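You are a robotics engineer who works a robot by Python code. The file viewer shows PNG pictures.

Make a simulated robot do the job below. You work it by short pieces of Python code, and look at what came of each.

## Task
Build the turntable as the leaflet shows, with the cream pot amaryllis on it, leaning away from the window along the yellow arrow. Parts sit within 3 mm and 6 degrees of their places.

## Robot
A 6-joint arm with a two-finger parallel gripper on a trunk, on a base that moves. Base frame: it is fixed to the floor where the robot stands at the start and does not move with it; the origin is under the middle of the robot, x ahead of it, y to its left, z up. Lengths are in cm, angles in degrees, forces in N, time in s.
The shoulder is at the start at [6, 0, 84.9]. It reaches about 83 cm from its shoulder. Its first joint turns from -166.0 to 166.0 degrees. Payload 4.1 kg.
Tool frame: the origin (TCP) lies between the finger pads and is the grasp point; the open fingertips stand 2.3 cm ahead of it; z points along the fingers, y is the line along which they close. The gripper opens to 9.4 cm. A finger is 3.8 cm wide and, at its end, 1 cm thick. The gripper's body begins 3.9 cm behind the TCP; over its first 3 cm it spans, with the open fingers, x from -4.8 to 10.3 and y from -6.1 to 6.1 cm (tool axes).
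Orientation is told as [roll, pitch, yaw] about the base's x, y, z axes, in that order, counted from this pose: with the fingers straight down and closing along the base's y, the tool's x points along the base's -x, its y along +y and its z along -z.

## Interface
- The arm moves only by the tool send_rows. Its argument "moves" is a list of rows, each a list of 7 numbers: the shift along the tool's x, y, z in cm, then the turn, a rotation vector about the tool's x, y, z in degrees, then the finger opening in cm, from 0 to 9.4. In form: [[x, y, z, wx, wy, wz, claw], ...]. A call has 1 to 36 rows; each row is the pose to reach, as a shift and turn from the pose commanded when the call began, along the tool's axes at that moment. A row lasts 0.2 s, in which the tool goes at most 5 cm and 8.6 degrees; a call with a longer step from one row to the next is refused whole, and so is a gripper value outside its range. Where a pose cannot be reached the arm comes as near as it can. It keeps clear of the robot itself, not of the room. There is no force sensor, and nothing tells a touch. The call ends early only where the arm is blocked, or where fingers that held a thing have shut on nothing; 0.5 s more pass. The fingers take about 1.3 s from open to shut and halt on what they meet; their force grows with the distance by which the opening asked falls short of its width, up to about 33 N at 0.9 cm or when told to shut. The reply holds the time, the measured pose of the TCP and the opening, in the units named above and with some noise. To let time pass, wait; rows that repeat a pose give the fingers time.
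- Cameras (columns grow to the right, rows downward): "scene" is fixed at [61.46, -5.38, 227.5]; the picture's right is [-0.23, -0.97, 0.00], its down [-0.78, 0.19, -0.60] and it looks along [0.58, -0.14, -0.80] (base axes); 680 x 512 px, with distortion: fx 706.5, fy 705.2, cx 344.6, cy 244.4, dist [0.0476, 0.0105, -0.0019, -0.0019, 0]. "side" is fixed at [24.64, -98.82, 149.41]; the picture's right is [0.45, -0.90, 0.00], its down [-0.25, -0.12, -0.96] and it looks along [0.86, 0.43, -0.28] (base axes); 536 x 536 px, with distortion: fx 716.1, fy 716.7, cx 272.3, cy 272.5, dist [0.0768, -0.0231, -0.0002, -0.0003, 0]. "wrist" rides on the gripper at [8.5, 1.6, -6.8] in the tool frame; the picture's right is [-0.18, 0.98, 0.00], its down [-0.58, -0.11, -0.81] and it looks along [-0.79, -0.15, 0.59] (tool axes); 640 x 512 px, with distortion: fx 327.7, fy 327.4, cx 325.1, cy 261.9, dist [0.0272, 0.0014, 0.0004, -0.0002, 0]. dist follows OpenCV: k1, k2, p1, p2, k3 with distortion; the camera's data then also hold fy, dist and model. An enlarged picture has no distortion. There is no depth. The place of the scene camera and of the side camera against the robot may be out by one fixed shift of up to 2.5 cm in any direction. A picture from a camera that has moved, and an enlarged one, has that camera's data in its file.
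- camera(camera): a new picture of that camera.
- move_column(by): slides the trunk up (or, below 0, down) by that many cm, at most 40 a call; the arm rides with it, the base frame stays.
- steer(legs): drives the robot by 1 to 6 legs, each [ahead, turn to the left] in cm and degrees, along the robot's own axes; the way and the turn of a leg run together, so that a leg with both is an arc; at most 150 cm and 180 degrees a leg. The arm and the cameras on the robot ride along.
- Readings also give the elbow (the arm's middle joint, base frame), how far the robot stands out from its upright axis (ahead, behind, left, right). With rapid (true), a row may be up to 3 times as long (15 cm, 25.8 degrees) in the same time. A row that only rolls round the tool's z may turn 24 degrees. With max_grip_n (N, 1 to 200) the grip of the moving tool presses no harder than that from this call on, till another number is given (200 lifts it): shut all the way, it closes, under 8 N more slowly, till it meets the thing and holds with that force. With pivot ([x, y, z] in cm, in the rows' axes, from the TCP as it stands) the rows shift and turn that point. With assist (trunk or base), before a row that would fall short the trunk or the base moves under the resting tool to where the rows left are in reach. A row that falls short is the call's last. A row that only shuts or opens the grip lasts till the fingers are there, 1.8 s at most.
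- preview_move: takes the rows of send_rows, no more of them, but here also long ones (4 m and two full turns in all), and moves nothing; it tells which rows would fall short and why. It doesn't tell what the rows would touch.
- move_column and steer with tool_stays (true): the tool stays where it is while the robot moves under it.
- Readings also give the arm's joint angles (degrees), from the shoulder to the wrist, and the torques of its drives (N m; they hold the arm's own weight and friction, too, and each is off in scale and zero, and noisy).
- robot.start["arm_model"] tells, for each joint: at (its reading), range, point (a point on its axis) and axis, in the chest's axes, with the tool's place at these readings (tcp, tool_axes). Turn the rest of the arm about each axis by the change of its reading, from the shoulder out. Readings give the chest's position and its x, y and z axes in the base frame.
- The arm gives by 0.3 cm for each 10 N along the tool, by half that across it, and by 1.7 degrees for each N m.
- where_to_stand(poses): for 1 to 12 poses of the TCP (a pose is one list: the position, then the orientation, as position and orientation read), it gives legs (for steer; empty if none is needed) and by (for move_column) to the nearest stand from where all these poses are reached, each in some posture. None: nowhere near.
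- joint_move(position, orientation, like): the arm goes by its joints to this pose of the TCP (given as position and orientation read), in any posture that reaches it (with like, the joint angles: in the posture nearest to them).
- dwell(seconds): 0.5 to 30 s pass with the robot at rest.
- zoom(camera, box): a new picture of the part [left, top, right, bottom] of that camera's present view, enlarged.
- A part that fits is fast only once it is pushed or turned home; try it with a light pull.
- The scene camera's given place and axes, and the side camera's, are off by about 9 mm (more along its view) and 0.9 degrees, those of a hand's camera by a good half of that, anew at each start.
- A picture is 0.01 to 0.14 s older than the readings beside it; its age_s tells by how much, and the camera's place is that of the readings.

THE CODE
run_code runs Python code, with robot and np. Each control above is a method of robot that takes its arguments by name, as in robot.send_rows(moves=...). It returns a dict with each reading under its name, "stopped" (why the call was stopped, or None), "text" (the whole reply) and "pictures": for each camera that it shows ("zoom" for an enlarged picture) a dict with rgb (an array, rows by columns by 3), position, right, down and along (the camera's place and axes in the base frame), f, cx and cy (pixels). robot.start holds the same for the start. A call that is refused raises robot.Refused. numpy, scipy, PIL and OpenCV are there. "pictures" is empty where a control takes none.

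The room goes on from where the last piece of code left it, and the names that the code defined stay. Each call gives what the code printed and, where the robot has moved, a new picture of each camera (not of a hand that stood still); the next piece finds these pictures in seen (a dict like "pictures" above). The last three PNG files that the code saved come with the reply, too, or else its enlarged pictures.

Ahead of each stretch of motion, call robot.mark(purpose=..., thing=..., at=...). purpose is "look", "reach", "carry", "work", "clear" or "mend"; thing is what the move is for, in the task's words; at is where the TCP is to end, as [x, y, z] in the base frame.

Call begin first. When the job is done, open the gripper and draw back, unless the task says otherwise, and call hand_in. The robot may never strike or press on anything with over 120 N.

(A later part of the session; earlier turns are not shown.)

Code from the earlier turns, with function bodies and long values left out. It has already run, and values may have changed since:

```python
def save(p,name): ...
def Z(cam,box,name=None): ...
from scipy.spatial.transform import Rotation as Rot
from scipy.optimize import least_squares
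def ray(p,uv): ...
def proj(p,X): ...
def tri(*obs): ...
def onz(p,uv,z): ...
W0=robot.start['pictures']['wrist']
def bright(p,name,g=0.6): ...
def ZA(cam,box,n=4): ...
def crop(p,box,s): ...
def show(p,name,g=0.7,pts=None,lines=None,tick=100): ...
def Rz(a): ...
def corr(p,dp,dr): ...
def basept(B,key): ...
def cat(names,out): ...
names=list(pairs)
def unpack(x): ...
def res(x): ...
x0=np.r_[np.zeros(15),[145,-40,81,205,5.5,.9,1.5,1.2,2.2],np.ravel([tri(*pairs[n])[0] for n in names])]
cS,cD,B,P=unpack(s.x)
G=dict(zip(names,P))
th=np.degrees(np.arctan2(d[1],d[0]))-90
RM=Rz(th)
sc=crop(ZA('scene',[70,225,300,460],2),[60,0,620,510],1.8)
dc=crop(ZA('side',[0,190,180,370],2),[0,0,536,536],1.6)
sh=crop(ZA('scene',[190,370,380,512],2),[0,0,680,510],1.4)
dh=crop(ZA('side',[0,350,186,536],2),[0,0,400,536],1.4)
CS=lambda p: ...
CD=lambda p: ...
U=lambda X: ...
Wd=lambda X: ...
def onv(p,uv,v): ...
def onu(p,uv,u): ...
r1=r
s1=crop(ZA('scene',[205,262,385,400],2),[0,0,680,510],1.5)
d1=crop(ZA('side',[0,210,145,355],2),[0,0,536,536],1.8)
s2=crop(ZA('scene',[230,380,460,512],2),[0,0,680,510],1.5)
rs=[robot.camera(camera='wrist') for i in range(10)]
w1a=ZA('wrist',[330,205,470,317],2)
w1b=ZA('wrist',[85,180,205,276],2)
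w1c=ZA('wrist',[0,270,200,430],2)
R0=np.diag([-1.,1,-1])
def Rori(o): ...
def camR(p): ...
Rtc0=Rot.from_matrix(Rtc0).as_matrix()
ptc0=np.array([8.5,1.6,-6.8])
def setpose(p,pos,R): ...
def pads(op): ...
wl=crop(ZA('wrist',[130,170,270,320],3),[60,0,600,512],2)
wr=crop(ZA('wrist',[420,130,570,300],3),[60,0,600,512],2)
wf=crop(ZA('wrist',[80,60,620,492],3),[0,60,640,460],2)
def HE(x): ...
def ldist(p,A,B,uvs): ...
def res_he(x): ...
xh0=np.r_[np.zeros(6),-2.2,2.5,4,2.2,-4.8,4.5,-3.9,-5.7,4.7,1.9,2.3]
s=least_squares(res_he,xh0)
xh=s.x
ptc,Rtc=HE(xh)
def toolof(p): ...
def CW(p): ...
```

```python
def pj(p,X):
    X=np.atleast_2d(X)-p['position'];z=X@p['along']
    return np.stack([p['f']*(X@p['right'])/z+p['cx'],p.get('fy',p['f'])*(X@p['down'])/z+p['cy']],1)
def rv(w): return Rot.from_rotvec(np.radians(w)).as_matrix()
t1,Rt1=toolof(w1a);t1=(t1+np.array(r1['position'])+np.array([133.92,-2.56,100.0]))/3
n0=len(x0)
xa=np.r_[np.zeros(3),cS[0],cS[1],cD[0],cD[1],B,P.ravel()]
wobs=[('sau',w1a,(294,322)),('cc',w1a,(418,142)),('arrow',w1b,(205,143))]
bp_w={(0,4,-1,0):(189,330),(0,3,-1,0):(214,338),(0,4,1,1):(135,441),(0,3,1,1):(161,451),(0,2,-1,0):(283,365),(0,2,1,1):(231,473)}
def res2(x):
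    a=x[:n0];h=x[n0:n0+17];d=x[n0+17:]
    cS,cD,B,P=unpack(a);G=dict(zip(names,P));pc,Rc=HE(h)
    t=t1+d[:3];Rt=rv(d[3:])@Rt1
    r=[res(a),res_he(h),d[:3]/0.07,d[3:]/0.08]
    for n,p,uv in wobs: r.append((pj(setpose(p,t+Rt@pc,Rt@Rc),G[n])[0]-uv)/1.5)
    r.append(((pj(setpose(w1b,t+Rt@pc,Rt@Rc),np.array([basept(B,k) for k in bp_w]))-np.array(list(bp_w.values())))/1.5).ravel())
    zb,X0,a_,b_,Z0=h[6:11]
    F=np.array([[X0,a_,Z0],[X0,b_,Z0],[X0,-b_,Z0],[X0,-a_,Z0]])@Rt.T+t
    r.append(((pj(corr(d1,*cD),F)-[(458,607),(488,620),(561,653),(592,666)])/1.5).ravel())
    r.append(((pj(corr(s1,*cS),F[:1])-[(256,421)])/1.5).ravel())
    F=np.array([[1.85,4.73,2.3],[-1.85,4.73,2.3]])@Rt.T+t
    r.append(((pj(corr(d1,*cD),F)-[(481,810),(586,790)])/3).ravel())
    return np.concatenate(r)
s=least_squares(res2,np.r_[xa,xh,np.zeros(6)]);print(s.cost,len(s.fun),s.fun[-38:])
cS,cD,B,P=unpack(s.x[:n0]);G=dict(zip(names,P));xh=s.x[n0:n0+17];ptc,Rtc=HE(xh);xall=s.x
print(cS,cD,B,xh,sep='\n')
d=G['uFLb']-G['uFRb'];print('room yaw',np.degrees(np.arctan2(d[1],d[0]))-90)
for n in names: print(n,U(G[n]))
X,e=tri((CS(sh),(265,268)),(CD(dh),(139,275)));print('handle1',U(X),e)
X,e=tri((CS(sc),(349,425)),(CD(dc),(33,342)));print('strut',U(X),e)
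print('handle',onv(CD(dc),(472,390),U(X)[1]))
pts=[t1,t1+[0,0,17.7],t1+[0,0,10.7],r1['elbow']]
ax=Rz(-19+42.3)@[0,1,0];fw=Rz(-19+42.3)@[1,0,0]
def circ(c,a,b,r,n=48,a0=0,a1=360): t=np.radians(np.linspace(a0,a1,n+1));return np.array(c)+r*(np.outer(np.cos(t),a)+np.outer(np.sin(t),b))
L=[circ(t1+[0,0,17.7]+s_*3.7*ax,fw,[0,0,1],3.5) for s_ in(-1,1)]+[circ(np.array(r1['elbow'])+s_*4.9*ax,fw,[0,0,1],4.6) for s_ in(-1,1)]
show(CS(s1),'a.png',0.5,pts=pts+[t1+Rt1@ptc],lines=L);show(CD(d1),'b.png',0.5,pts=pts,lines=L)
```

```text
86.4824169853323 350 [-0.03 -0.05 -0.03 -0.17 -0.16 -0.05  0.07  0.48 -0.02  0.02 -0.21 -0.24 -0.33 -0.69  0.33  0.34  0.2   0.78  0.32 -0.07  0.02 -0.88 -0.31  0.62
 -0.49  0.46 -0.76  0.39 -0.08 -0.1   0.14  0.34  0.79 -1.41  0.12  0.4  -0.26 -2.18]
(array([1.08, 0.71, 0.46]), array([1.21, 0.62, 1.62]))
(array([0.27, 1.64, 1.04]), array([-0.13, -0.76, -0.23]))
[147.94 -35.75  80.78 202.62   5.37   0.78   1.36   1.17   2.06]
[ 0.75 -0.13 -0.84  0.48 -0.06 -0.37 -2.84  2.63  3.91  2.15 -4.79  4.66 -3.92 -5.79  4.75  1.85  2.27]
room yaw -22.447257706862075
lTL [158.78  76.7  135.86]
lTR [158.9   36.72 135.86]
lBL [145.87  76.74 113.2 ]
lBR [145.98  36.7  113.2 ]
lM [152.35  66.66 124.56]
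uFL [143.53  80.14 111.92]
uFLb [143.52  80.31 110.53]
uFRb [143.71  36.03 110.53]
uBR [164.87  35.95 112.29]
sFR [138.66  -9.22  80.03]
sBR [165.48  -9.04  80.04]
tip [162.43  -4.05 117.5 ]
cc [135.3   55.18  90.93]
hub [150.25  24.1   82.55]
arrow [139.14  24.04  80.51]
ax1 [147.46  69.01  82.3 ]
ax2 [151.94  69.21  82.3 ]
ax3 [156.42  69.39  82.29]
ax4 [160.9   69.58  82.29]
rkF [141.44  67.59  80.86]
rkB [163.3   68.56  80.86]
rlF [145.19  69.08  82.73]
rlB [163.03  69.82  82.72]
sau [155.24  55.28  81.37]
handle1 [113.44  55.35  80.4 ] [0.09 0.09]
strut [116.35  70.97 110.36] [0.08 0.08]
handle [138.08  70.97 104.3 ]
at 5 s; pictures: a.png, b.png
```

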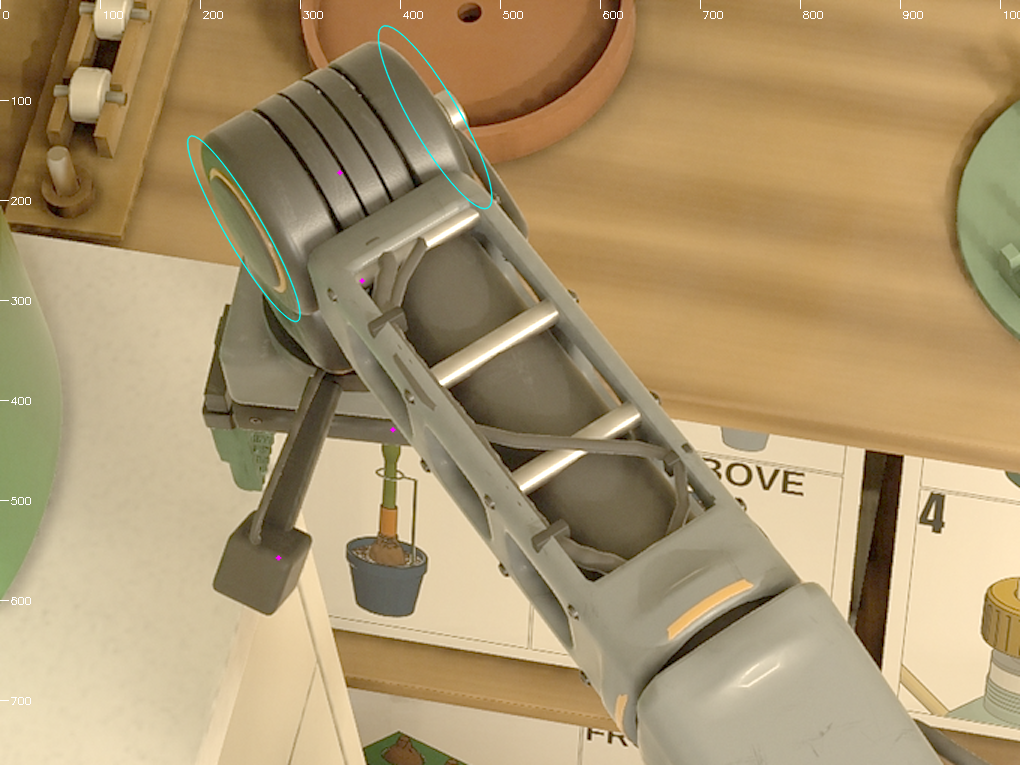

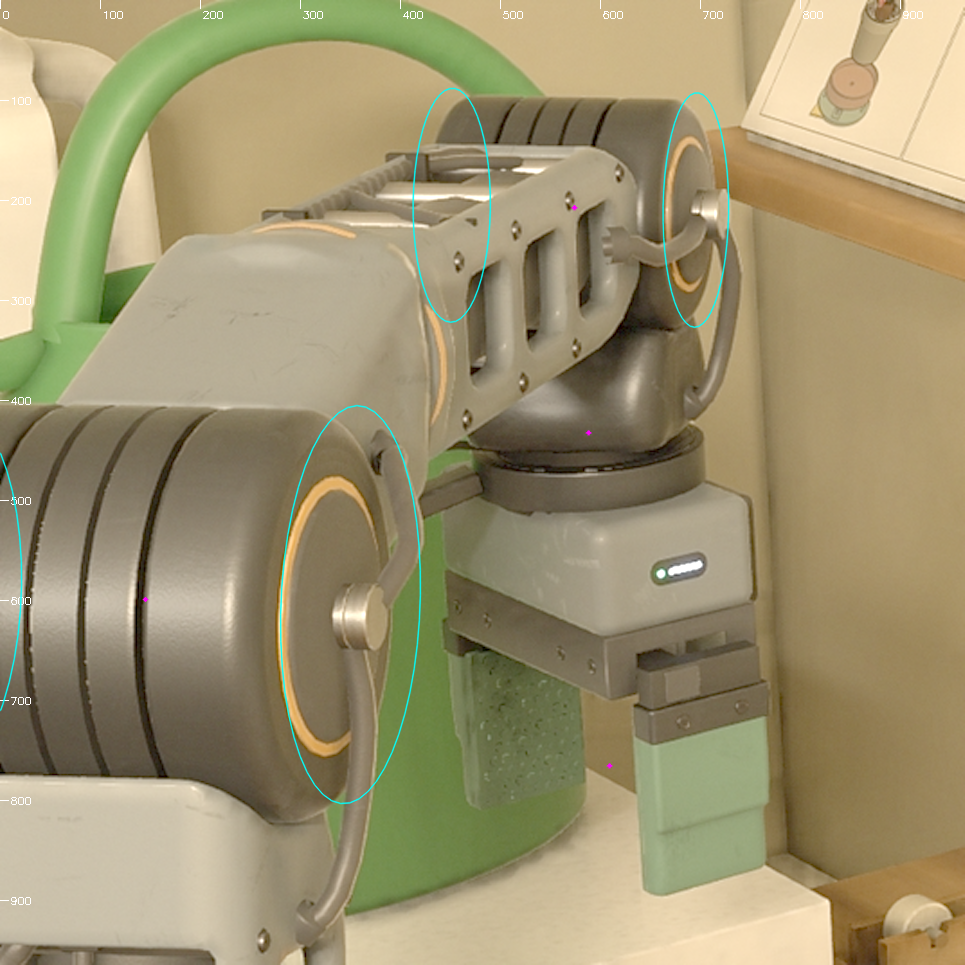

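```python
AM=robot.start['arm_model'];JI=[0,1,3,4,5,6]
q0=np.array(AM['at'])[JI];JP=np.array(AM['point'])[JI];JA=np.array(AM['axis'])[JI];JR=np.array(AM['range'])[JI]
def fk(q):
    R=np.eye(3);t=np.zeros(3);out=[]
    for i in range(6):
        Ri=rv(JA[i]/np.linalg.norm(JA[i])*(q[i]-q0[i]));t=t+R@(JP[i]-Ri@JP[i]);R=R@Ri;out.append((R,t))
    return R@AM['tcp']+t,R@R0,out
def ik(p,R,st,qi):
    c,h=st;pl=Rz(-h)@(np.array(p)-c);Rl=Rz(-h)@R
    def f(q):
        a,b,_=fk(q);return np.r_[a-pl,np.degrees(Rot.from_matrix(b@Rl.T).as_rotvec())*0.3]
    s=least_squares(f,np.clip(qi,JR[:,0]+.1,JR[:,1]-.1),bounds=(JR[:,0],JR[:,1]),xtol=1e-5,ftol=1e-5,max_nfev=40);return s.x,np.linalg.norm(s.fun)
def boxpts(lo,hi,d=1.0):
    g=[np.linspace(a,b,max(2,int(np.ceil((b-a)/d))+1)) for a,b in zip(lo,hi)]
    X=np.stack(np.meshgrid(*g),-1).reshape(-1,3);return X[(np.isclose(X,lo)|np.isclose(X,hi)).any(1)]
def cylpts(a,b,r,n=12,d=1.5):
    a=np.array(a,float);b=np.array(b,float);z=(b-a)/np.linalg.norm(b-a);x=np.cross(z,[.3,.5,.81]);x/=np.linalg.norm(x);y=np.cross(z,x)
    return np.vstack([circ(a+(b-a)*s,x,y,r,n)[:-1] for s in np.linspace(0,1,int(np.linalg.norm(b-a)/d)+2)])
camcube=np.vstack([boxpts([-1.5,-1.5,-2.9],[1.5,1.5,0.2])@Rtc.T+ptc,cylpts([3,.5,-9.5],[10,1.7,-8.8],0.6,6)])
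bodyp=np.vstack([boxpts([-2.8,-4.9,-8.8],[2.8,4.9,-3.9]),cylpts([0,0,-8.8],[0,0,-15],3.7)])
def fingers(op): return np.vstack([np.vstack([boxpts([-1.9,op/2,0.5],[1.9,op/2+1,2.3],.5),boxpts([-1.95,op/2,-5],[1.95,op/2+1.45,0.5])])*[1,s,1] for s in(-1,1)])
fax=JA[3];fy_=JA[4];fz_=np.cross(fax,fy_)
forep=np.vstack([boxpts([-31,-3.5,-3.3],[-3,3.5,3.3],1.5)@np.stack([fax,fy_,fz_])+JP[4],cylpts(JP[4]-4.3*fy_,JP[4]+3.6*fy_,3.35,16)])
uppp=np.vstack([cylpts(JP[2]-5*fy_,JP[2]+5*fy_,4.7),cylpts(JP[1],JP[2],5.5,12,3),cylpts(JP[1]-6*fy_,JP[1]+6*fy_,5.5)])
def sbox(X,lo,hi):
    lo=np.array(lo,float);hi=np.array(hi,float);d=np.abs(X-(lo+hi)/2)-(hi-lo)/2
    return np.linalg.norm(np.maximum(d,0),axis=1)+np.minimum(d.max(1),0)
def scyl(X,c,r,z0,z1):
    d=np.stack([np.linalg.norm(X[:,:2]-c,axis=1)-r,np.abs(X[:,2]-(z0+z1)/2)-(z1-z0)/2],1)
    return np.linalg.norm(np.maximum(d,0),axis=1)+np.minimum(d.max(1),0)
def spts(X,C,r): return (np.linalg.norm(X[:,None]-C[None],axis=2)-r).min(1)
def densify(C,n=6):
    C=np.array(C,float);return np.vstack([np.linspace(a,b,n) for a,b in zip(C[:-1],C[1:])])
hand_c=densify([onv(CD(dc),uv,71) for uv in[(415,555),(445,470),(450,380),(435,290),(395,205),(335,140),(230,105),(130,135),(70,220),(50,320)]])
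OBS={'upper':lambda X:sbox(X,[143.5,35.9,110.5],[166,81,113]),'leaflet':lambda X:sbox(X,[146,35.5,112],[166,78,139]),
'shelf':lambda X:sbox(X,[138.4,-9.3,0],[166,81,80.03]),'wall':lambda X:166.5-X[:,0],
'posts':lambda X:np.minimum(sbox(X,[163.7,36.3,80],[166,38.8,111]),sbox(X,[163.7,78.3,80],[166,81,111])),
'counter':lambda X:sbox(X,[0,54.9,0],[135.3,120,90.95]),
'can':lambda X:np.minimum(spts(X,hand_c,1.3),np.minimum(scyl(X,[127.5,71],7,90,108),scyl(X,[120,71],7.2,90,110))),
'saucer':lambda X:scyl(X,[155.24,55.28],7.6,80,82.9),'pin':lambda X:scyl(X,[143,70.45],0.5,80,84.8),
'rack':lambda X:sbox(X,[141.3,67.5,80],[163.4,74,80.86]),'base':lambda X:scyl(X,[150.25,24.1],8.1,80,80.8),
'pot':lambda X:scyl(X,[158,3],6,80,91)}
def armpts(q,st,op):
    c,h=st;p,R,o=fk(q);T=lambda X,Rr,t:(X@Rr.T+t)@Rz(h).T+c
    return {'fing':T(fingers(op),R,p),'body':T(bodyp,R,p),'cam':T(camcube,R,p),'fore':T(forep,*o[3]),'upp':T(uppp,*o[1])}
def clear(q,st,op,extra=None):
    A=armpts(q,st,op);out={}
    if extra is not None:A['held']=extra
    for n,f in OBS.items():
        out[n]=min((float(f(X).min()),k) for k,X in A.items())
    return out
def fmt(c,lim=4): return ' '.join(f'{n}/{k}:{d:.1f}' for n,(d,k) in c.items() if d<lim)
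def Rt_(yaw,fwd=0,side=0): return Rz(yaw)@rv([0,-fwd,0])@rv([side,0,0])@R0   # room axes; fwd>0 fingers point ahead
def stand(u,v,h,z=84.9): return (np.array([u,v,z]),h)
ROL=[np.array([147.40,70.65,82.3]),np.array([151.88,70.84,82.3]),np.array([156.36,71.03,82.3]),np.array([160.84,71.22,82.3])]
for st in[stand(109.5,25.3,20),stand(109,23,5),stand(109,23,5,92)]:
    print(st)
    for c,f in zip(ROL,[-15,0,10,20]):
        R=Rt_(2.4,f);p=c-R@[0,0,1.65];q,e=ik(p,R,st,q0);print(f,q.round(0),round(e,2),fmt(clear(q,st,4.5)))
    for yaw,f in[(90,0),(90,20),(70,20),(110,20),(135,0)]:
        R=Rt_(yaw,f);p=np.array([143,70.45,83.6])-R@[0,0,1.3];q,e=ik(p,R,st,q0);print('pin',yaw,f,q.round(0),round(e,2),fmt(clear(q,st,2.5)))
    for k in range(4):
        a=45+90*k;R=Rt_([-45,45][k%2]);p=np.array([150.25,24.1,83.8])+Rz(a)@[5.37,0,0];q,e=ik(p,R,st,q0);print('fork',a,q.round(0),round(e,2),fmt(clear(q,st,4.5)))
```

```text
(array([109.5,  25.3,  84.9]), 20)
-15 [-29.  42.  61.  11.  87.  45.] 0.0 upper/fore:2.2 shelf/fing:1.2 can/cam:2.2 pin/fing:2.8 rack/fing:0.3
0 [-30.  41.  62.  -0.  77.  47.] 0.0 upper/fore:1.3 leaflet/fore:3.5 shelf/fing:1.6 rack/fing:0.8
10 [-29.  43.  59.  -8.  71.  49.] 0.0 upper/fore:1.3 leaflet/fore:3.5 shelf/fing:1.3 pin/cam:3.9 rack/fing:0.5
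20 [-28.  46.  57. -16.  64.  51.] 0.0 upper/fore:1.6 leaflet/fore:3.8 shelf/fing:1.0 wall/fing:3.5 posts/body:3.2 pin/cam:3.2 rack/fing:0.2
pin 90 0 [-37.  29.  80.   0.  71. -33.] 0.0 upper/fore:2.4 shelf/fing:2.6 counter/body:2.8 can/fore:0.6 pin/fing:0.7 rack/fing:1.7
pin 90 20 [-33.  20.  96.  16.  49. -46.] 0.0 upper/fore:3.3 shelf/fing:2.0 counter/body:2.8 can/body:3.2 pin/fing:0.8 rack/fing:1.2
pin 70 20 [-35.  18.  98.   7.  44. -19.] 0.0 shelf/fing:2.0 counter/cam:-0.6 can/fore:2.5 pin/fing:0.8 rack/fing:1.2
pin 110 20 [-31.  23.  92.  21.  57. -69.] 0.0 upper/fore:2.7 shelf/fing:2.0 counter/body:2.8 can/body:3.7 pin/fing:0.8 rack/fing:1.2
pin 135 0 [-37.  29.  80.  -0.  71. -78.] 0.0 upper/fore:2.4 shelf/fing:2.6 counter/body:2.3 can/fore:0.6 pin/fing:0.7 rack/fing:1.7
fork 45 [ 19.   8. 112.  -0.  60.  46.] 0.0 shelf/fing:1.5 base/fing:0.7
fork 135 [ 19.  -5. 127.  -0.  58. -44.] 0.0 shelf/fing:1.5 base/fing:0.7
fork 225 [ 33.  -4. 126.   0.  58.  32.] 0.0 shelf/fing:1.5 base/fing:0.7
fork 315 [ 30.   9. 111.  -0.  60. -55.] 0.0 shelf/fing:1.5 base/fing:0.7
(array([109. ,  23. ,  84.9]), 5)
-15 [-47.  51.  47.  11.  92.  49.] 0.0 shelf/fing:1.2 can/cam:2.2 pin/fing:2.8 rack/fing:0.3
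0 [-47.  50.  48.  -0.  83.  50.] 0.0 upper/fore:3.1 shelf/fing:1.6 rack/fing:0.8
10 [-46.  52.  44.  -8.  78.  50.] 0.0 upper/fore:3.4 shelf/fing:1.3 pin/cam:3.9 rack/fing:0.5
20 [-45.  55.  40. -15.  72.  51.] 0.0 shelf/fing:1.0 wall/fing:3.5 posts/body:3.2 pin/cam:3.2 rack/fing:0.2
pin 90 0 [-54.  36.  70.   0.  75. -31.] 0.0 upper/fore:2.8 shelf/fing:2.6 counter/body:2.8 can/fore:0.6 pin/fing:0.8 rack/fing:1.7
pin 90 20 [-50.  26.  88.  15.  51. -42.] 0.0 upper/fore:3.4 shelf/fing:2.0 counter/body:2.8 can/body:3.2 pin/fing:0.8 rack/fing:1.2
pin 70 20 [-53.  24.  90.   6.  46. -16.] 0.0 shelf/fing:2.0 counter/cam:-0.6 can/fore:2.4 pin/fing:0.8 rack/fing:1.2
pin 110 20 [-48.  29.  83.  20.  58. -65.] 0.0 upper/fore:2.9 shelf/fing:2.0 counter/body:2.8 can/body:3.7 pin/fing:0.8 rack/fing:1.2
pin 135 0 [-54.  36.  70.  -0.  75. -76.] 0.0 upper/fore:2.8 shelf/fing:2.6 counter/body:2.3 can/fore:0.6 pin/fing:0.7 rack/fing:1.7
fork 45 [ -1.   9. 111.  -0.  60.  51.] 0.0 shelf/fing:1.5 base/fing:0.7
fork 135 [ -3.  -4. 126.  -0.  58. -37.] 0.0 shelf/fing:1.5 base/fing:0.7
fork 225 [ 11.  -4. 127.  -0.  58.  39.] 0.0 shelf/fing:1.5 base/fing:0.7
fork 315 [ 10.   9. 112.  -0.  60. -50.] 0.0 shelf/fing:1.5 base/fing:0.7
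(array([109,  23,  92]), 5)
-15 [-47.  53.  55.  11.  82.  47.] 0.0 upper/fore:0.6 leaflet/fore:3.0 shelf/fing:1.2 can/cam:2.2 pin/fing:2.8 rack/fing:0.3
0 [-47.  52.  56.  -0.  72.  50.] 0.0 upper/fore:-0.1 leaflet/fore:2.2 shelf/fing:1.6 rack/fing:0.8
10 [-46.  54.  52.  -8.  67.  52.] 0.0 upper/fore:-0.1 leaflet/fore:2.1 shelf/fing:1.3 pin/cam:3.9 rack/fing:0.5
20 [-45.  57.  49. -17.  62.  54.] 0.0 upper/fore:0.3 leaflet/fore:2.6 shelf/fing:1.0 wall/fing:3.5 posts/body:3.2 pin/cam:3.2 rack/fing:0.2
pin 90 0 [-54.  40.  76.   0.  65. -31.] 0.0 upper/fore:1.4 shelf/fing:2.6 counter/body:2.8 can/fore:0.7 pin/fing:0.8 rack/fing:1.7
pin 90 20 [-50.  31.  93.  17.  41. -46.] 0.0 upper/fore:2.0 shelf/fing:2.0 counter/body:2.8 can/body:3.2 pin/fing:0.8 rack/fing:1.2
pin 70 20 [-53.  29.  95.   7.  36. -17.] 0.0 upper/fore:3.0 shelf/fing:2.0 counter/cam:-0.6 can/fore:2.5 pin/fing:0.8 rack/fing:1.2
pin 110 20 [-48.  33.  88.  22.  49. -70.] 0.0 upper/fore:1.0 leaflet/fore:3.9 shelf/fing:2.0 counter/body:2.8 can/body:3.7 pin/fing:0.8 rack/fing:1.2
pin 135 0 [-54.  40.  76.  -0.  65. -76.] 0.0 upper/fore:1.4 shelf/fing:2.6 counter/body:2.3 can/fore:0.7 pin/fing:0.7 rack/fing:1.7
fork 45 [ -1.  15. 116.  -0.  48.  51.] 0.0 shelf/fing:1.5 base/fing:0.7
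fork 135 [ -3.   4. 132.  -0.  45. -37.] 0.0 shelf/fing:1.5 base/fing:0.7
fork 225 [ 11.   3. 132.  -0.  45.  39.] 0.0 shelf/fing:1.5 base/fing:0.7
fork 315 [ 10.  15. 117.  -0.  48. -50.] 0.0 shelf/fing:1.5 base/fing:0.7
at 5 s; pictures: none, as the robot has not moved
```

```python
from scipy.ndimage import gaussian_filter1d
class S: pass
def rd_pose(r): return U(r['position']),RM.T@Rori(r['orientation'])
def rd_stand(r):
    a=np.array(r['chest axes'])[0];return (U(r['chest position']),np.degrees(np.arctan2(a[1],a[0]))-th)
def rotv(R): return np.degrees(Rot.from_matrix(R).as_rotvec())
def sync(r,pose=True):
    S.r=r;S.st=rd_stand(r);S.q=np.array(r['joint angles'])[JI]
    if pose: S.p,S.R=rd_pose(r)
sync(r1);S.p=U(t1);S.R=Rt_(-19.04-th);S.op=9.4
def plan(wps,v=4.0,w=8.0,blend=3.0,ease=(2,2)):
    """wps: (pos,R,opening[,speed cm/row]); corners rounded by about blend cm"""
    Ps=[S.p]+[np.array(a[0],float) for a in wps];Rs=[S.R]+[a[1] for a in wps];Os=[S.op]+[a[2] for a in wps]
    Vs=[a[3] if len(a)>3 else v for a in wps]
    Q=[Rot.from_matrix(R).as_quat() for R in Rs]
    for i in range(1,len(Q)):
        if Q[i]@Q[i-1]<0:Q[i]=-Q[i]
    K=[np.r_[p,q,o] for p,q,o in zip(Ps,Q,Os)]
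    Ln=[max(np.linalg.norm(Ps[i+1]-Ps[i]),1e-6) for i in range(len(wps))]
    pts=[];vv=[];cur=K[0]
    for i in range(len(wps)):
        if i<len(wps)-1:
            b=blend[i] if hasattr(blend,'__len__') else blend
            a_=K[i+1]+(K[i]-K[i+1])*min(0.5,b/Ln[i]);c_=K[i+1]+(K[i+2]-K[i+1])*min(0.5,b/Ln[i+1])
            pts+=list(np.linspace(cur,a_,60)[:-1]);vv+=[Vs[i]]*59
            for t in np.linspace(0,1,30)[:-1]: pts.append((1-t)**2*a_+2*t*(1-t)*K[i+1]+t*t*c_);vv.append(Vs[i]*(1-t)+Vs[i+1]*t)
            cur=c_
        else: pts+=list(np.linspace(cur,K[-1],60));vv+=[Vs[i]]*60
    pts=np.array(pts);vv=np.array(vv);RR=Rot.from_quat(pts[:,3:7])
    dt=np.maximum.reduce([np.linalg.norm(np.diff(pts[:,:3],axis=0),axis=1)/vv[1:],np.degrees((RR[1:]*RR[:-1].inv()).magnitude())/w,np.abs(np.diff(pts[:,7]))/1.4])+1e-9
    T=np.r_[0,np.cumsum(dt)];n=1
    while True:
        sp=np.minimum(1,np.minimum((np.arange(n)+1)/(ease[0]+1),(n-np.arange(n))/(ease[1]+1)))
        if sp.sum()>=T[-1]:break
        n+=1
    ts=np.cumsum(sp)/sp.sum()*T[-1]
    X=np.stack([np.interp(ts,T,pts[:,j]) for j in range(8)],1)
    return [(x[:3],Rot.from_quat(x[3:7]).as_matrix(),float(np.clip(x[7],0,9.4))) for x in X]
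def rows(path): return [[float(round(a,4)) for a in np.r_[S.R.T@(p-S.p),rotv(S.R.T@R),o]] for p,R,o in path]
def check(path,held=None,lim=3,st=None,q=None):
    q=S.q if q is None else q;st=st or S.st;m={};em=0;Qs=[]
    for i,(p,R,o) in enumerate(path):
        q,e=ik(p,R,st,q);em=max(em,e);Qs.append(q)
        c=clear(q,st,o,None if held is None else held@R.T+p)
        for n,(d,k) in c.items():
            if n not in m or d<m[n][0]:m[n]=(d,f'{k}@{i}')
    Qs=np.array(Qs)
    print(len(path),'rows; ikerr',round(em,2),'qmin',Qs.min(0).round(0),'qmax',Qs.max(0).round(0),fmt(m,lim));return m
LOG=[]
def go(path,**kw):
    r=robot.send_rows(moves=rows(path),**kw)
    S.p,S.R,S.op=path[-1];sync(r,False);p,R=rd_pose(r)
    LOG.append((S.p,S.R,r))
    print('t',r['time'],'stopped',r['stopped'],'at',p,'err',p-S.p,rotv(R@S.R.T),'open',r['opening'],'q',S.q,'chest',S.st[0],'tq',r['joint torques'])
    if r['stopped']:print(r['text'])
    return r
def mark(purpose,thing,p): robot.mark(purpose=purpose,thing=thing,at=Wd(p).round(1).tolist())
path=plan([([127,42,99],Rt_(-4),8),([129,31.5,94],Rt_(-14),6)],blend=5)
m=check(path)
print(robot.preview_move(moves=rows(path))['text'])
mark('reach','first roller',path[-1][0]);go(path)
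mark('reach','first roller',S.p-[0,0,6]);r=robot.move_column(by=-6);sync(r);print(S.p,S.st,r['stands out'])
mark('reach','first roller',[135.3,36,88]);r=robot.steer(legs=[[7.5,6]]);sync(r);print(r['stopped'],S.p,S.st,r['stands out'])
```

```text
7 rows; ikerr 0.0 qmin [-40.  -9.  94.  -0.  76.  31.] qmax [-13.  -0. 113.  -0.  86.  42.] 
every row is in reach
t 6.9 stopped None at [128.8   31.4   93.89] err [-0.2  -0.1  -0.11] [ 0.15 -0.24  0.2 ] open 5.94 q [-13.5  -9.2 113.4   0.1  75.6  30.9] chest [92.14 21.58 84.85] tq [-0.51, -6.63, 0.1, -7.51, -0.05, 0.02, 0.03]
[128.91  31.39  87.76] (array([92.11, 21.57, 78.84]), np.float64(3.586400171928009)) [42.3, 26.1, 28.0, 26.8]
None [135.29  36.17  87.79] (array([99.78, 22.5 , 78.85]), np.float64(9.57656487670461)) [42.3, 25.6, 28.0, 26.8]
at 10 s; pictures: scene, wrist, side
```

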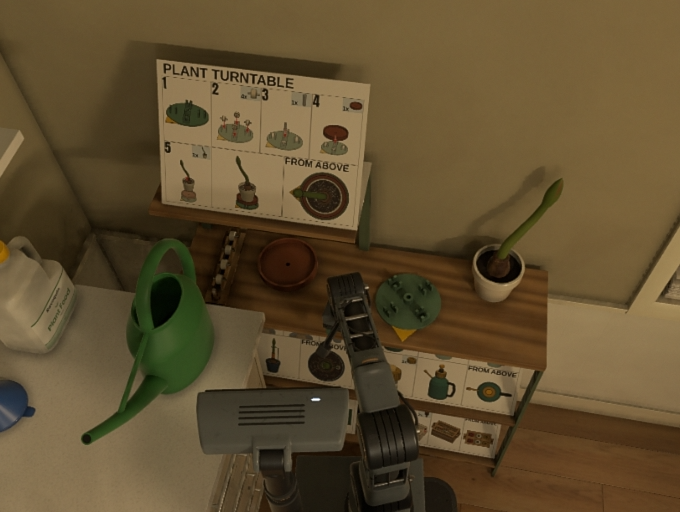

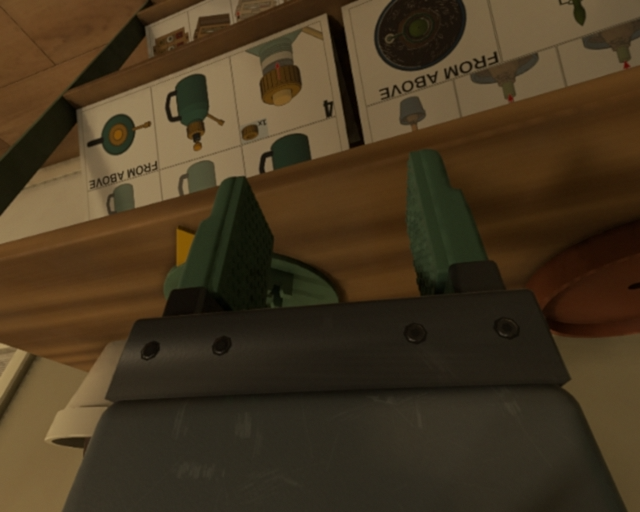

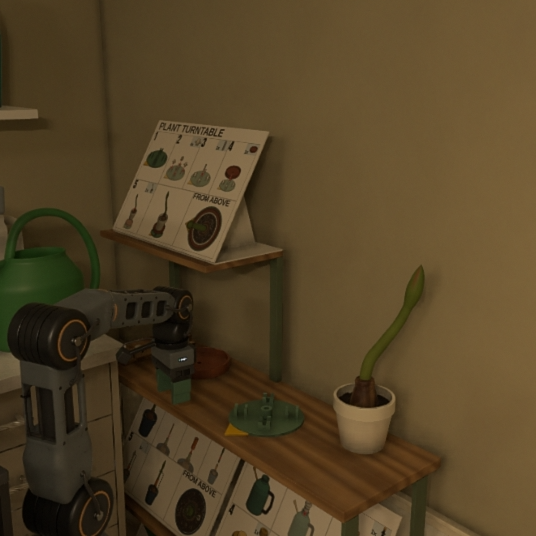

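```python
r2=r
s3=crop(ZA('scene',[205,400,515,512],4),[0,100,680,420],2)
st=S.st;c=st[0]*[1,1,0]
L=[circ(c+[0,0,z],[1,0,0],[0,1,0],26.8) for z in(25,)]
show(CS(s3),'a.png',0.45,lines=[Wd(l) for l in L])
d2=crop(ZA('side',[125,280,265,420],2),[0,0,536,536],1.8);show(CD(d2),'b.png',0.5,lines=[Wd(l@S.R.T+S.p) for l in pads(5.95)])
w2=crop(ZA('wrist',[150,180,360,348],2),[0,0,640,512],1.6);show(CW(w2),'c.png',0.5,pts=[G['arrow']]+[basept(B,(k,i,s_,t)) for k in range(4) for i in(1,2,3,4) for s_ in(-1,1) for t in (0,1)])
print(s3['rgb'].shape,r['text'])
```

```text
(640, 1360, 3) time: 9.5
position: [138.77, -18.85, 87.79]
orientation: [0.2, -0.1, -30.5]
opening: 5.94
joint angles: [-13.6, -9.2, 0.0, 113.4, 0.1, 75.6, 30.9]
joint torques: [-0.04, -6.85, -0.31, -7.28, 0.0, -0.12, -0.06]
elbow: [105.11, -19.06, 110.37]
trunk travel left (down, up): [-21.9, 37.1]
robot x, y, heading: [100.42, -17.29, -12.9]
stands out: [42.3, 25.6, 28.0, 26.8]
chest position: [100.73, -17.75, 78.85]
chest axes: [[0.9739, -0.2271, 0.0001], [0.2271, 0.9739, -0.0001], [0.0, 0.0001, 1.0]]
at 10 s; pictures: a.png, b.png, c.png
```

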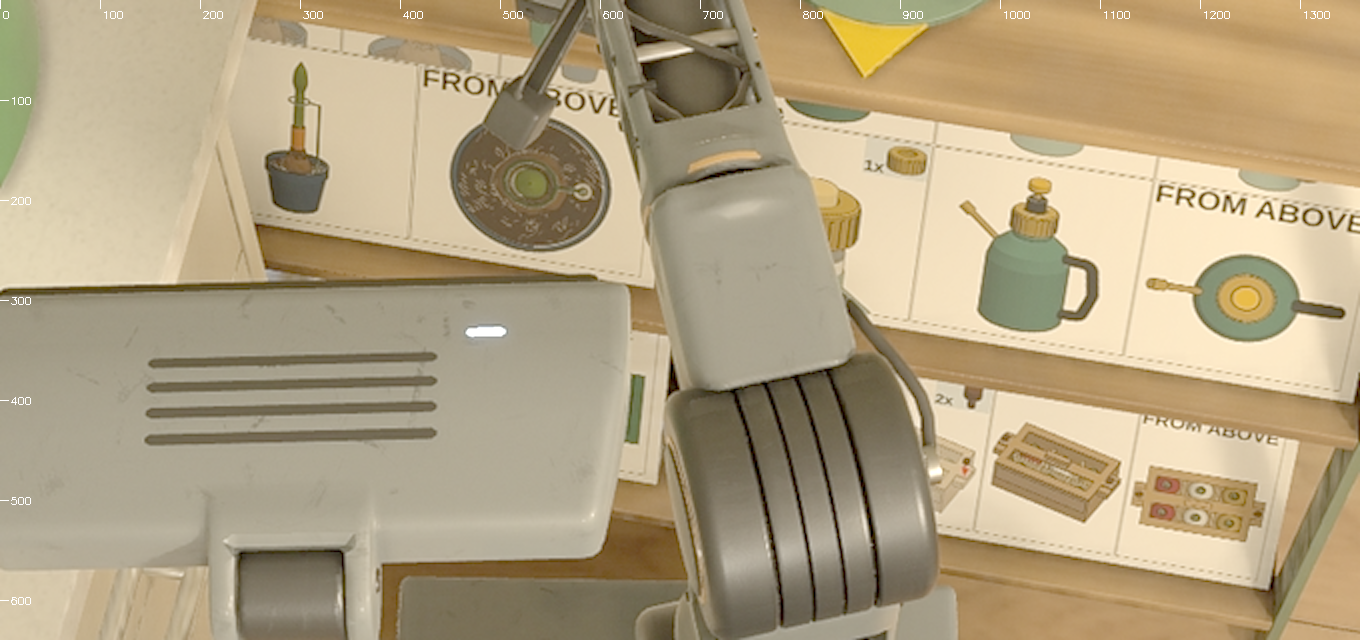

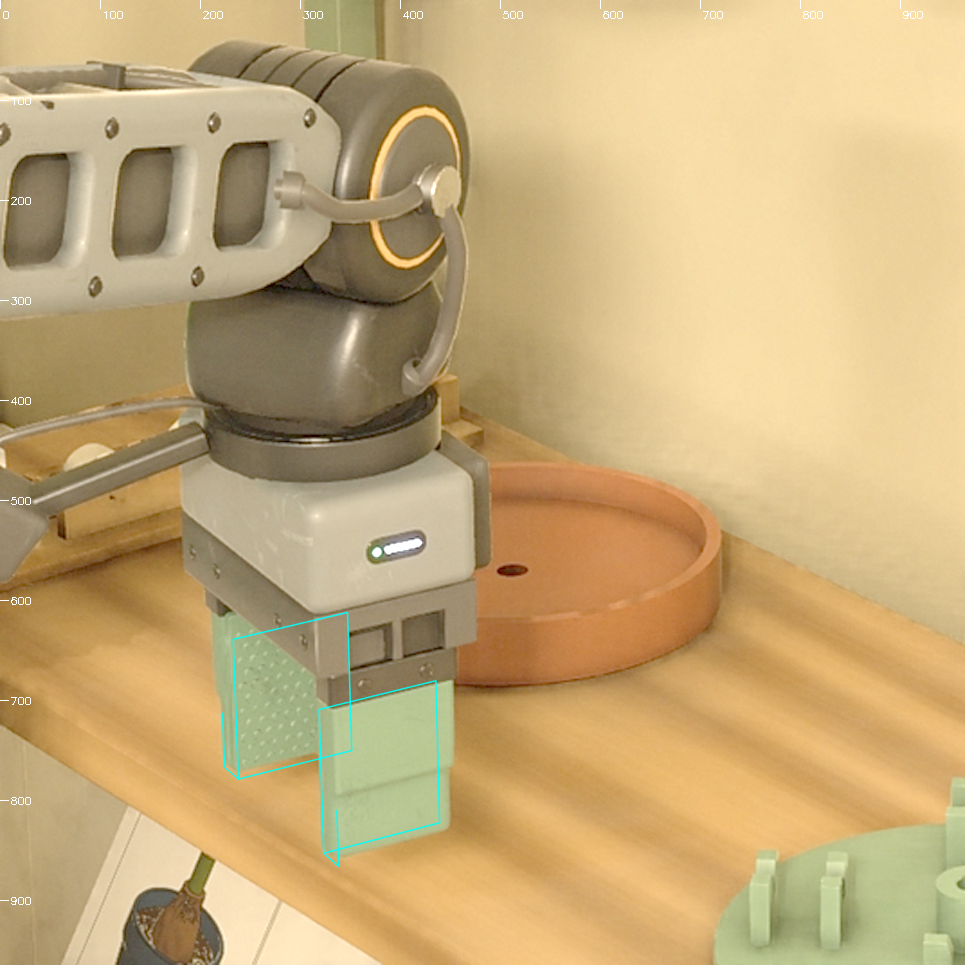

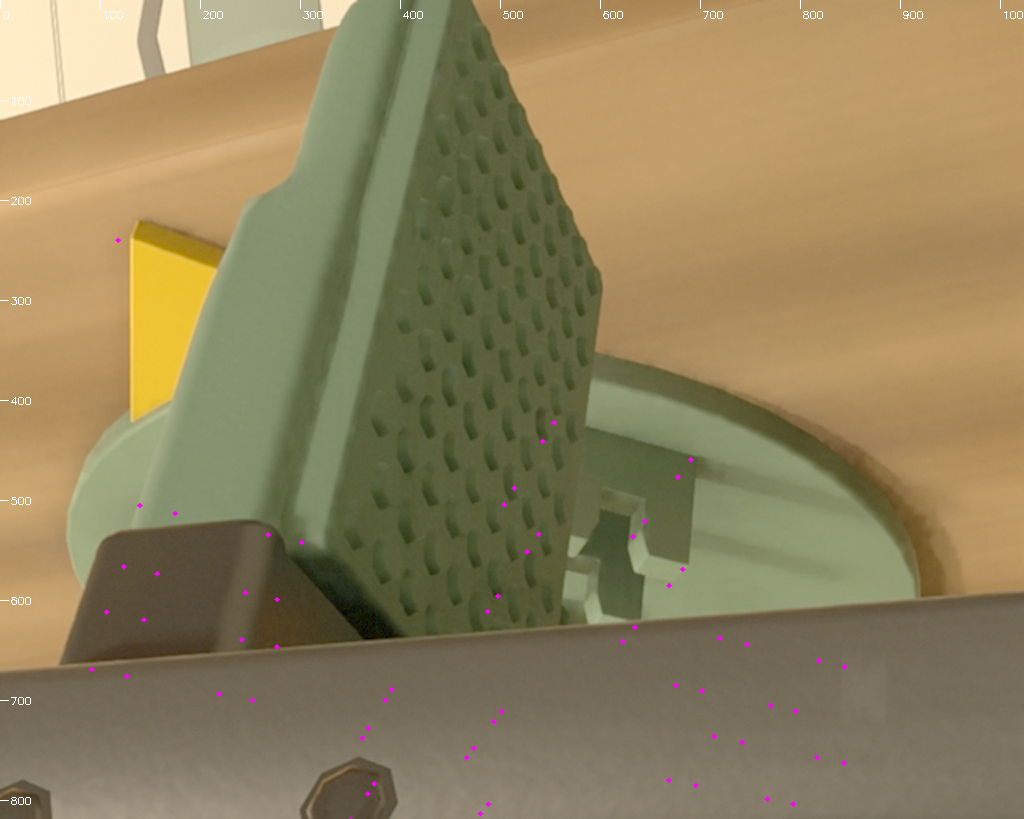

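```python
s3=ZA('scene',[205,400,515,512],6);print(s3['rgb'].shape);s3=crop(s3,[0,330,680,512],2)
def rect(c,h,x0,x1,y0,y1,z): return np.array([[x0,y0,z],[x1,y0,z],[x1,y1,z],[x0,y1,z],[x0,y0,z]])@Rz(h).T+c
L=[circ(c+[0,0,25],[1,0,0],[0,1,0],26.8),rect(c,st[1],-26,26,-26.8,26.8,25)]
show(CS(s3),'a.png',0.45,lines=[Wd(l) for l in L]);show(CS(s3),'b.png',0.45)
```

```text
(513, 680, 3)
at 10 s; pictures: a.png, b.png
```

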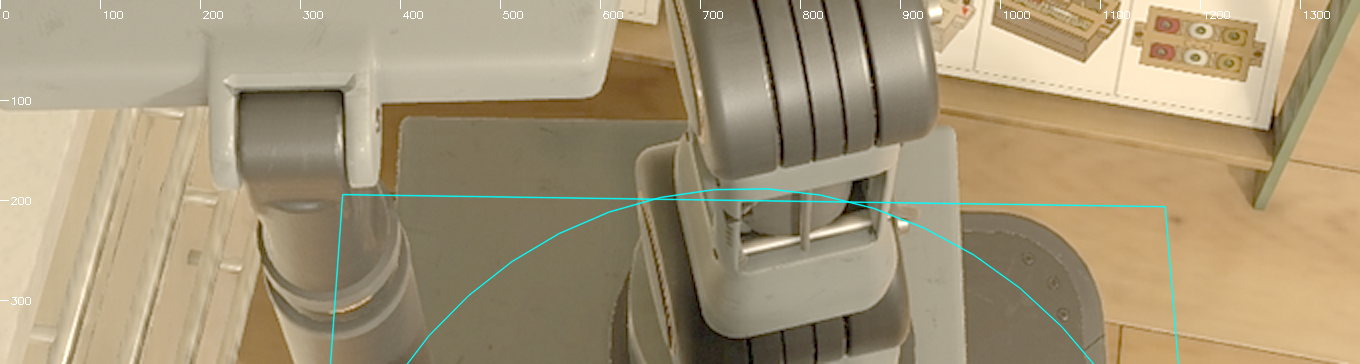

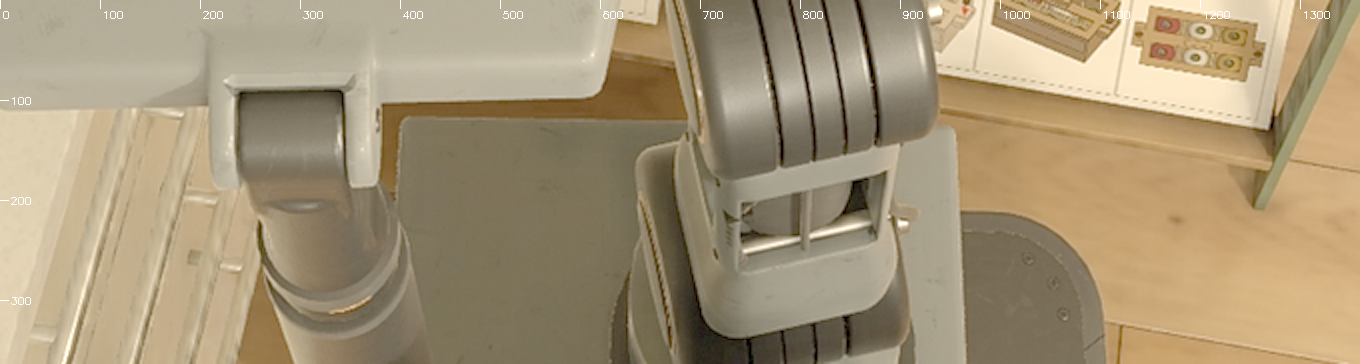

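```python
print(U(onz(CS(s3),(1262,209),0)),onu(CS(s3),(1100,148),138.5))
for st in[stand(107.9,24.15,13.5,78.85),stand(107.9,24.15,13.5,81.5)]:
    print(st)
    for c,f in [(ROL[0],-15),(ROL[1],0),(ROL[1],5),(ROL[2],10),(ROL[2],18),(ROL[3],20),(ROL[3],27)]:
        R=Rt_(2.4,f);p=c-R@[0,0,1.65];q,e=ik(p,R,st,q0);print(f,q.round(0),round(e,2),fmt(clear(q,st,4.5)))
        q,e=ik(p+[0,0,2.5],R,st,q0);print('   up',q.round(0),round(e,2),fmt(clear(q,st,4.5)))
```

```text
[139.63  -8.96   0.  ] [138.5    3.77   9.64]
(array([107.9 ,  24.15,  78.85]), 13.5)
-15 [-36.  49.  39.  11. 102.  48.] 0.0 shelf/fing:1.2 can/cam:2.2 pin/fing:2.8 rack/fing:0.3
   up [-36.  51.  31.  11. 107.  50.] 0.0 upper/fore:3.0 shelf/fing:3.7 counter/upp:3.7 can/cam:1.1 pin/fing:2.8 rack/fing:2.8
0 [-36.  48.  40.  -0.  92.  48.] 0.0 shelf/fing:1.6 rack/fing:0.8
   up [-36.  50.  32.  -0.  98.  48.] 0.0 upper/fore:3.0 can/cam:3.7 rack/fing:3.3
5 [-38.  44.  47.  -4.  85.  49.] 0.0 shelf/fing:1.5 counter/cam:3.1 can/cam:3.9 rack/fing:0.6
   up [-38.  45.  41.  -4.  90.  49.] 0.0 upper/fore:2.8 shelf/fing:4.0 counter/cam:4.0 can/cam:3.6 rack/fing:3.1
10 [-36.  51.  35.  -7.  87.  47.] 0.0 shelf/fing:1.3 counter/upp:3.8 pin/cam:3.9 rack/fing:0.5
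   up [-36.  55.  24.  -7.  94.  46.] 0.0 upper/fore:2.8 shelf/fing:3.8 counter/upp:2.2 rack/fing:3.0
18 [-37.  44.  48. -14.  76.  51.] 0.0 shelf/fing:1.1 pin/cam:2.0 rack/fing:0.2
   up [-37.  45.  43. -14.  80.  49.] 0.0 upper/fore:3.1 shelf/fing:3.6 rack/fing:2.7
20 [-35.  55.  30. -14.  81.  46.] 0.0 shelf/fing:1.0 wall/fing:3.5 posts/body:3.2 counter/upp:2.5 pin/cam:3.2 rack/fing:0.2
   up [-35.  62.  13. -14.  91.  44.] 0.1 upper/fore:3.3 shelf/fing:3.5 wall/fing:3.6 posts/body:3.3 counter/upp:0.7 rack/fing:2.6
27 [-36.  48.  44. -21.  70.  51.] 0.0 shelf/fing:0.8 wall/fing:3.5 posts/body:3.8 pin/cam:1.8 rack/fing:-0.0
   up [-36.  49.  38. -20.  75.  50.] 0.0 upper/fore:3.8 shelf/fing:3.3 wall/fing:3.5 posts/body:3.8 pin/cam:3.4 rack/fing:2.5
(array([107.9 ,  24.15,  81.5 ]), 13.5)
-15 [-36.  48.  45.  11.  96.  47.] 0.0 shelf/fing:1.2 can/cam:2.2 pin/fing:2.8 rack/fing:0.3
   up [-36.  49.  40.  11. 101.  48.] 0.0 upper/fore:3.1 shelf/fing:3.7 can/cam:1.1 pin/fing:2.8 rack/fing:2.8
0 [-36.  47.  46.  -0.  87.  48.] 0.0 shelf/fing:1.6 rack/fing:0.8
   up [-36.  48.  41.  -0.  91.  48.] 0.0 upper/fore:3.0 can/cam:3.7 rack/fing:3.3
5 [-38.  44.  52.  -4.  81.  49.] 0.0 upper/fore:3.8 shelf/fing:1.5 counter/cam:3.1 can/cam:3.9 rack/fing:0.6
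   up [-38.  44.  48.  -4.  85.  49.] 0.0 upper/fore:2.5 shelf/fing:4.0 counter/cam:4.0 can/cam:3.6 rack/fing:3.1
10 [-36.  50.  42.  -7.  81.  47.] 0.0 shelf/fing:1.3 pin/cam:3.9 rack/fing:0.5
   up [-36.  51.  36.  -7.  86.  47.] 0.0 upper/fore:2.8 shelf/fing:3.8 rack/fing:3.0
18 [-37.  44.  53. -14.  71.  52.] 0.0 upper/fore:3.8 shelf/fing:1.1 pin/cam:2.0 rack/fing:0.2
   up [-37.  44.  49. -14.  75.  51.] 0.0 upper/fore:2.5 shelf/fing:3.6 rack/fing:2.7
20 [-35.  53.  38. -15.  75.  48.] 0.0 shelf/fing:1.0 wall/fing:3.5 posts/body:3.2 pin/cam:3.2 rack/fing:0.2
   up [-35.  55.  31. -14.  81.  46.] 0.0 upper/fore:3.2 shelf/fing:3.5 wall/fing:3.5 posts/body:3.2 counter/upp:4.0 rack/fing:2.7
27 [-36.  48.  49. -21.  66.  53.] 0.0 shelf/fing:0.8 wall/fing:3.5 posts/body:3.8 pin/cam:1.8 rack/fing:-0.0
   up [-36.  48.  45. -21.  70.  52.] 0.0 upper/fore:3.5 shelf/fing:3.3 wall/fing:3.5 posts/body:3.8 pin/cam:3.4 rack/fing:2.5
at 10 s; pictures: none, as the robot has not moved
```

```python
mark('reach','first roller',[142.3,40.3,87.8]);r=robot.steer(legs=[[8.0,4]]);sync(r);print(r['stopped'],S.p,S.st,r['stands out'],r['orientation'],r['time'])
r3=r
def wpose():
    p=robot.camera(camera='wrist')['pictures']['wrist'];t,Rt=toolof(p);return U(t),RM.T@Rt
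def fkpose(r):
    st=rd_stand(r);p,R,_=fk(np.array(r['joint angles'])[JI]);return Rz(st[1])@p+st[0],Rz(st[1])@R
for p,R in(rd_pose(r),wpose(),fkpose(r)): print(p,rotv(R@R0))
R=Rt_(2.4,-18);g=ROL[0]-R@[0,0,1.7];pre=g-R@[0,0,2.8]
path=plan([([149.5,52,87.6],Rt_(-3,-9),5.5),(pre,R,5.0)],blend=8)
m=check(path)
```

```text
None [141.99  40.17  87.8 ] (array([107.53,  24.01,  78.88]), np.float64(13.739494845117383)) [42.4, 26.2, 28.0, 26.8] [0.1, -0.1, -26.4] 10.7
[141.99  40.17  87.8 ] [ 0.1 -0.1 -3.7]
[142.1   40.39  87.69] [ 0.16 -0.04 -3.67]
[141.95  40.24  87.84] [ 0.18 -0.13 -3.59]
11 rows; ikerr 0.49 qmin [-34.  -7.  17.   0.  76.  32.] qmax [-14.  59. 111.  14. 115.  51.] upper/fore@3:0.1 leaflet/fore@3:2.2 counter/upp@10:1.4 can/cam@10:2.1 saucer/fing@7:1.4 pin/fing@8:2.9 rack/fing@10:2.8
at 11 s; pictures: scene, wrist, side
```

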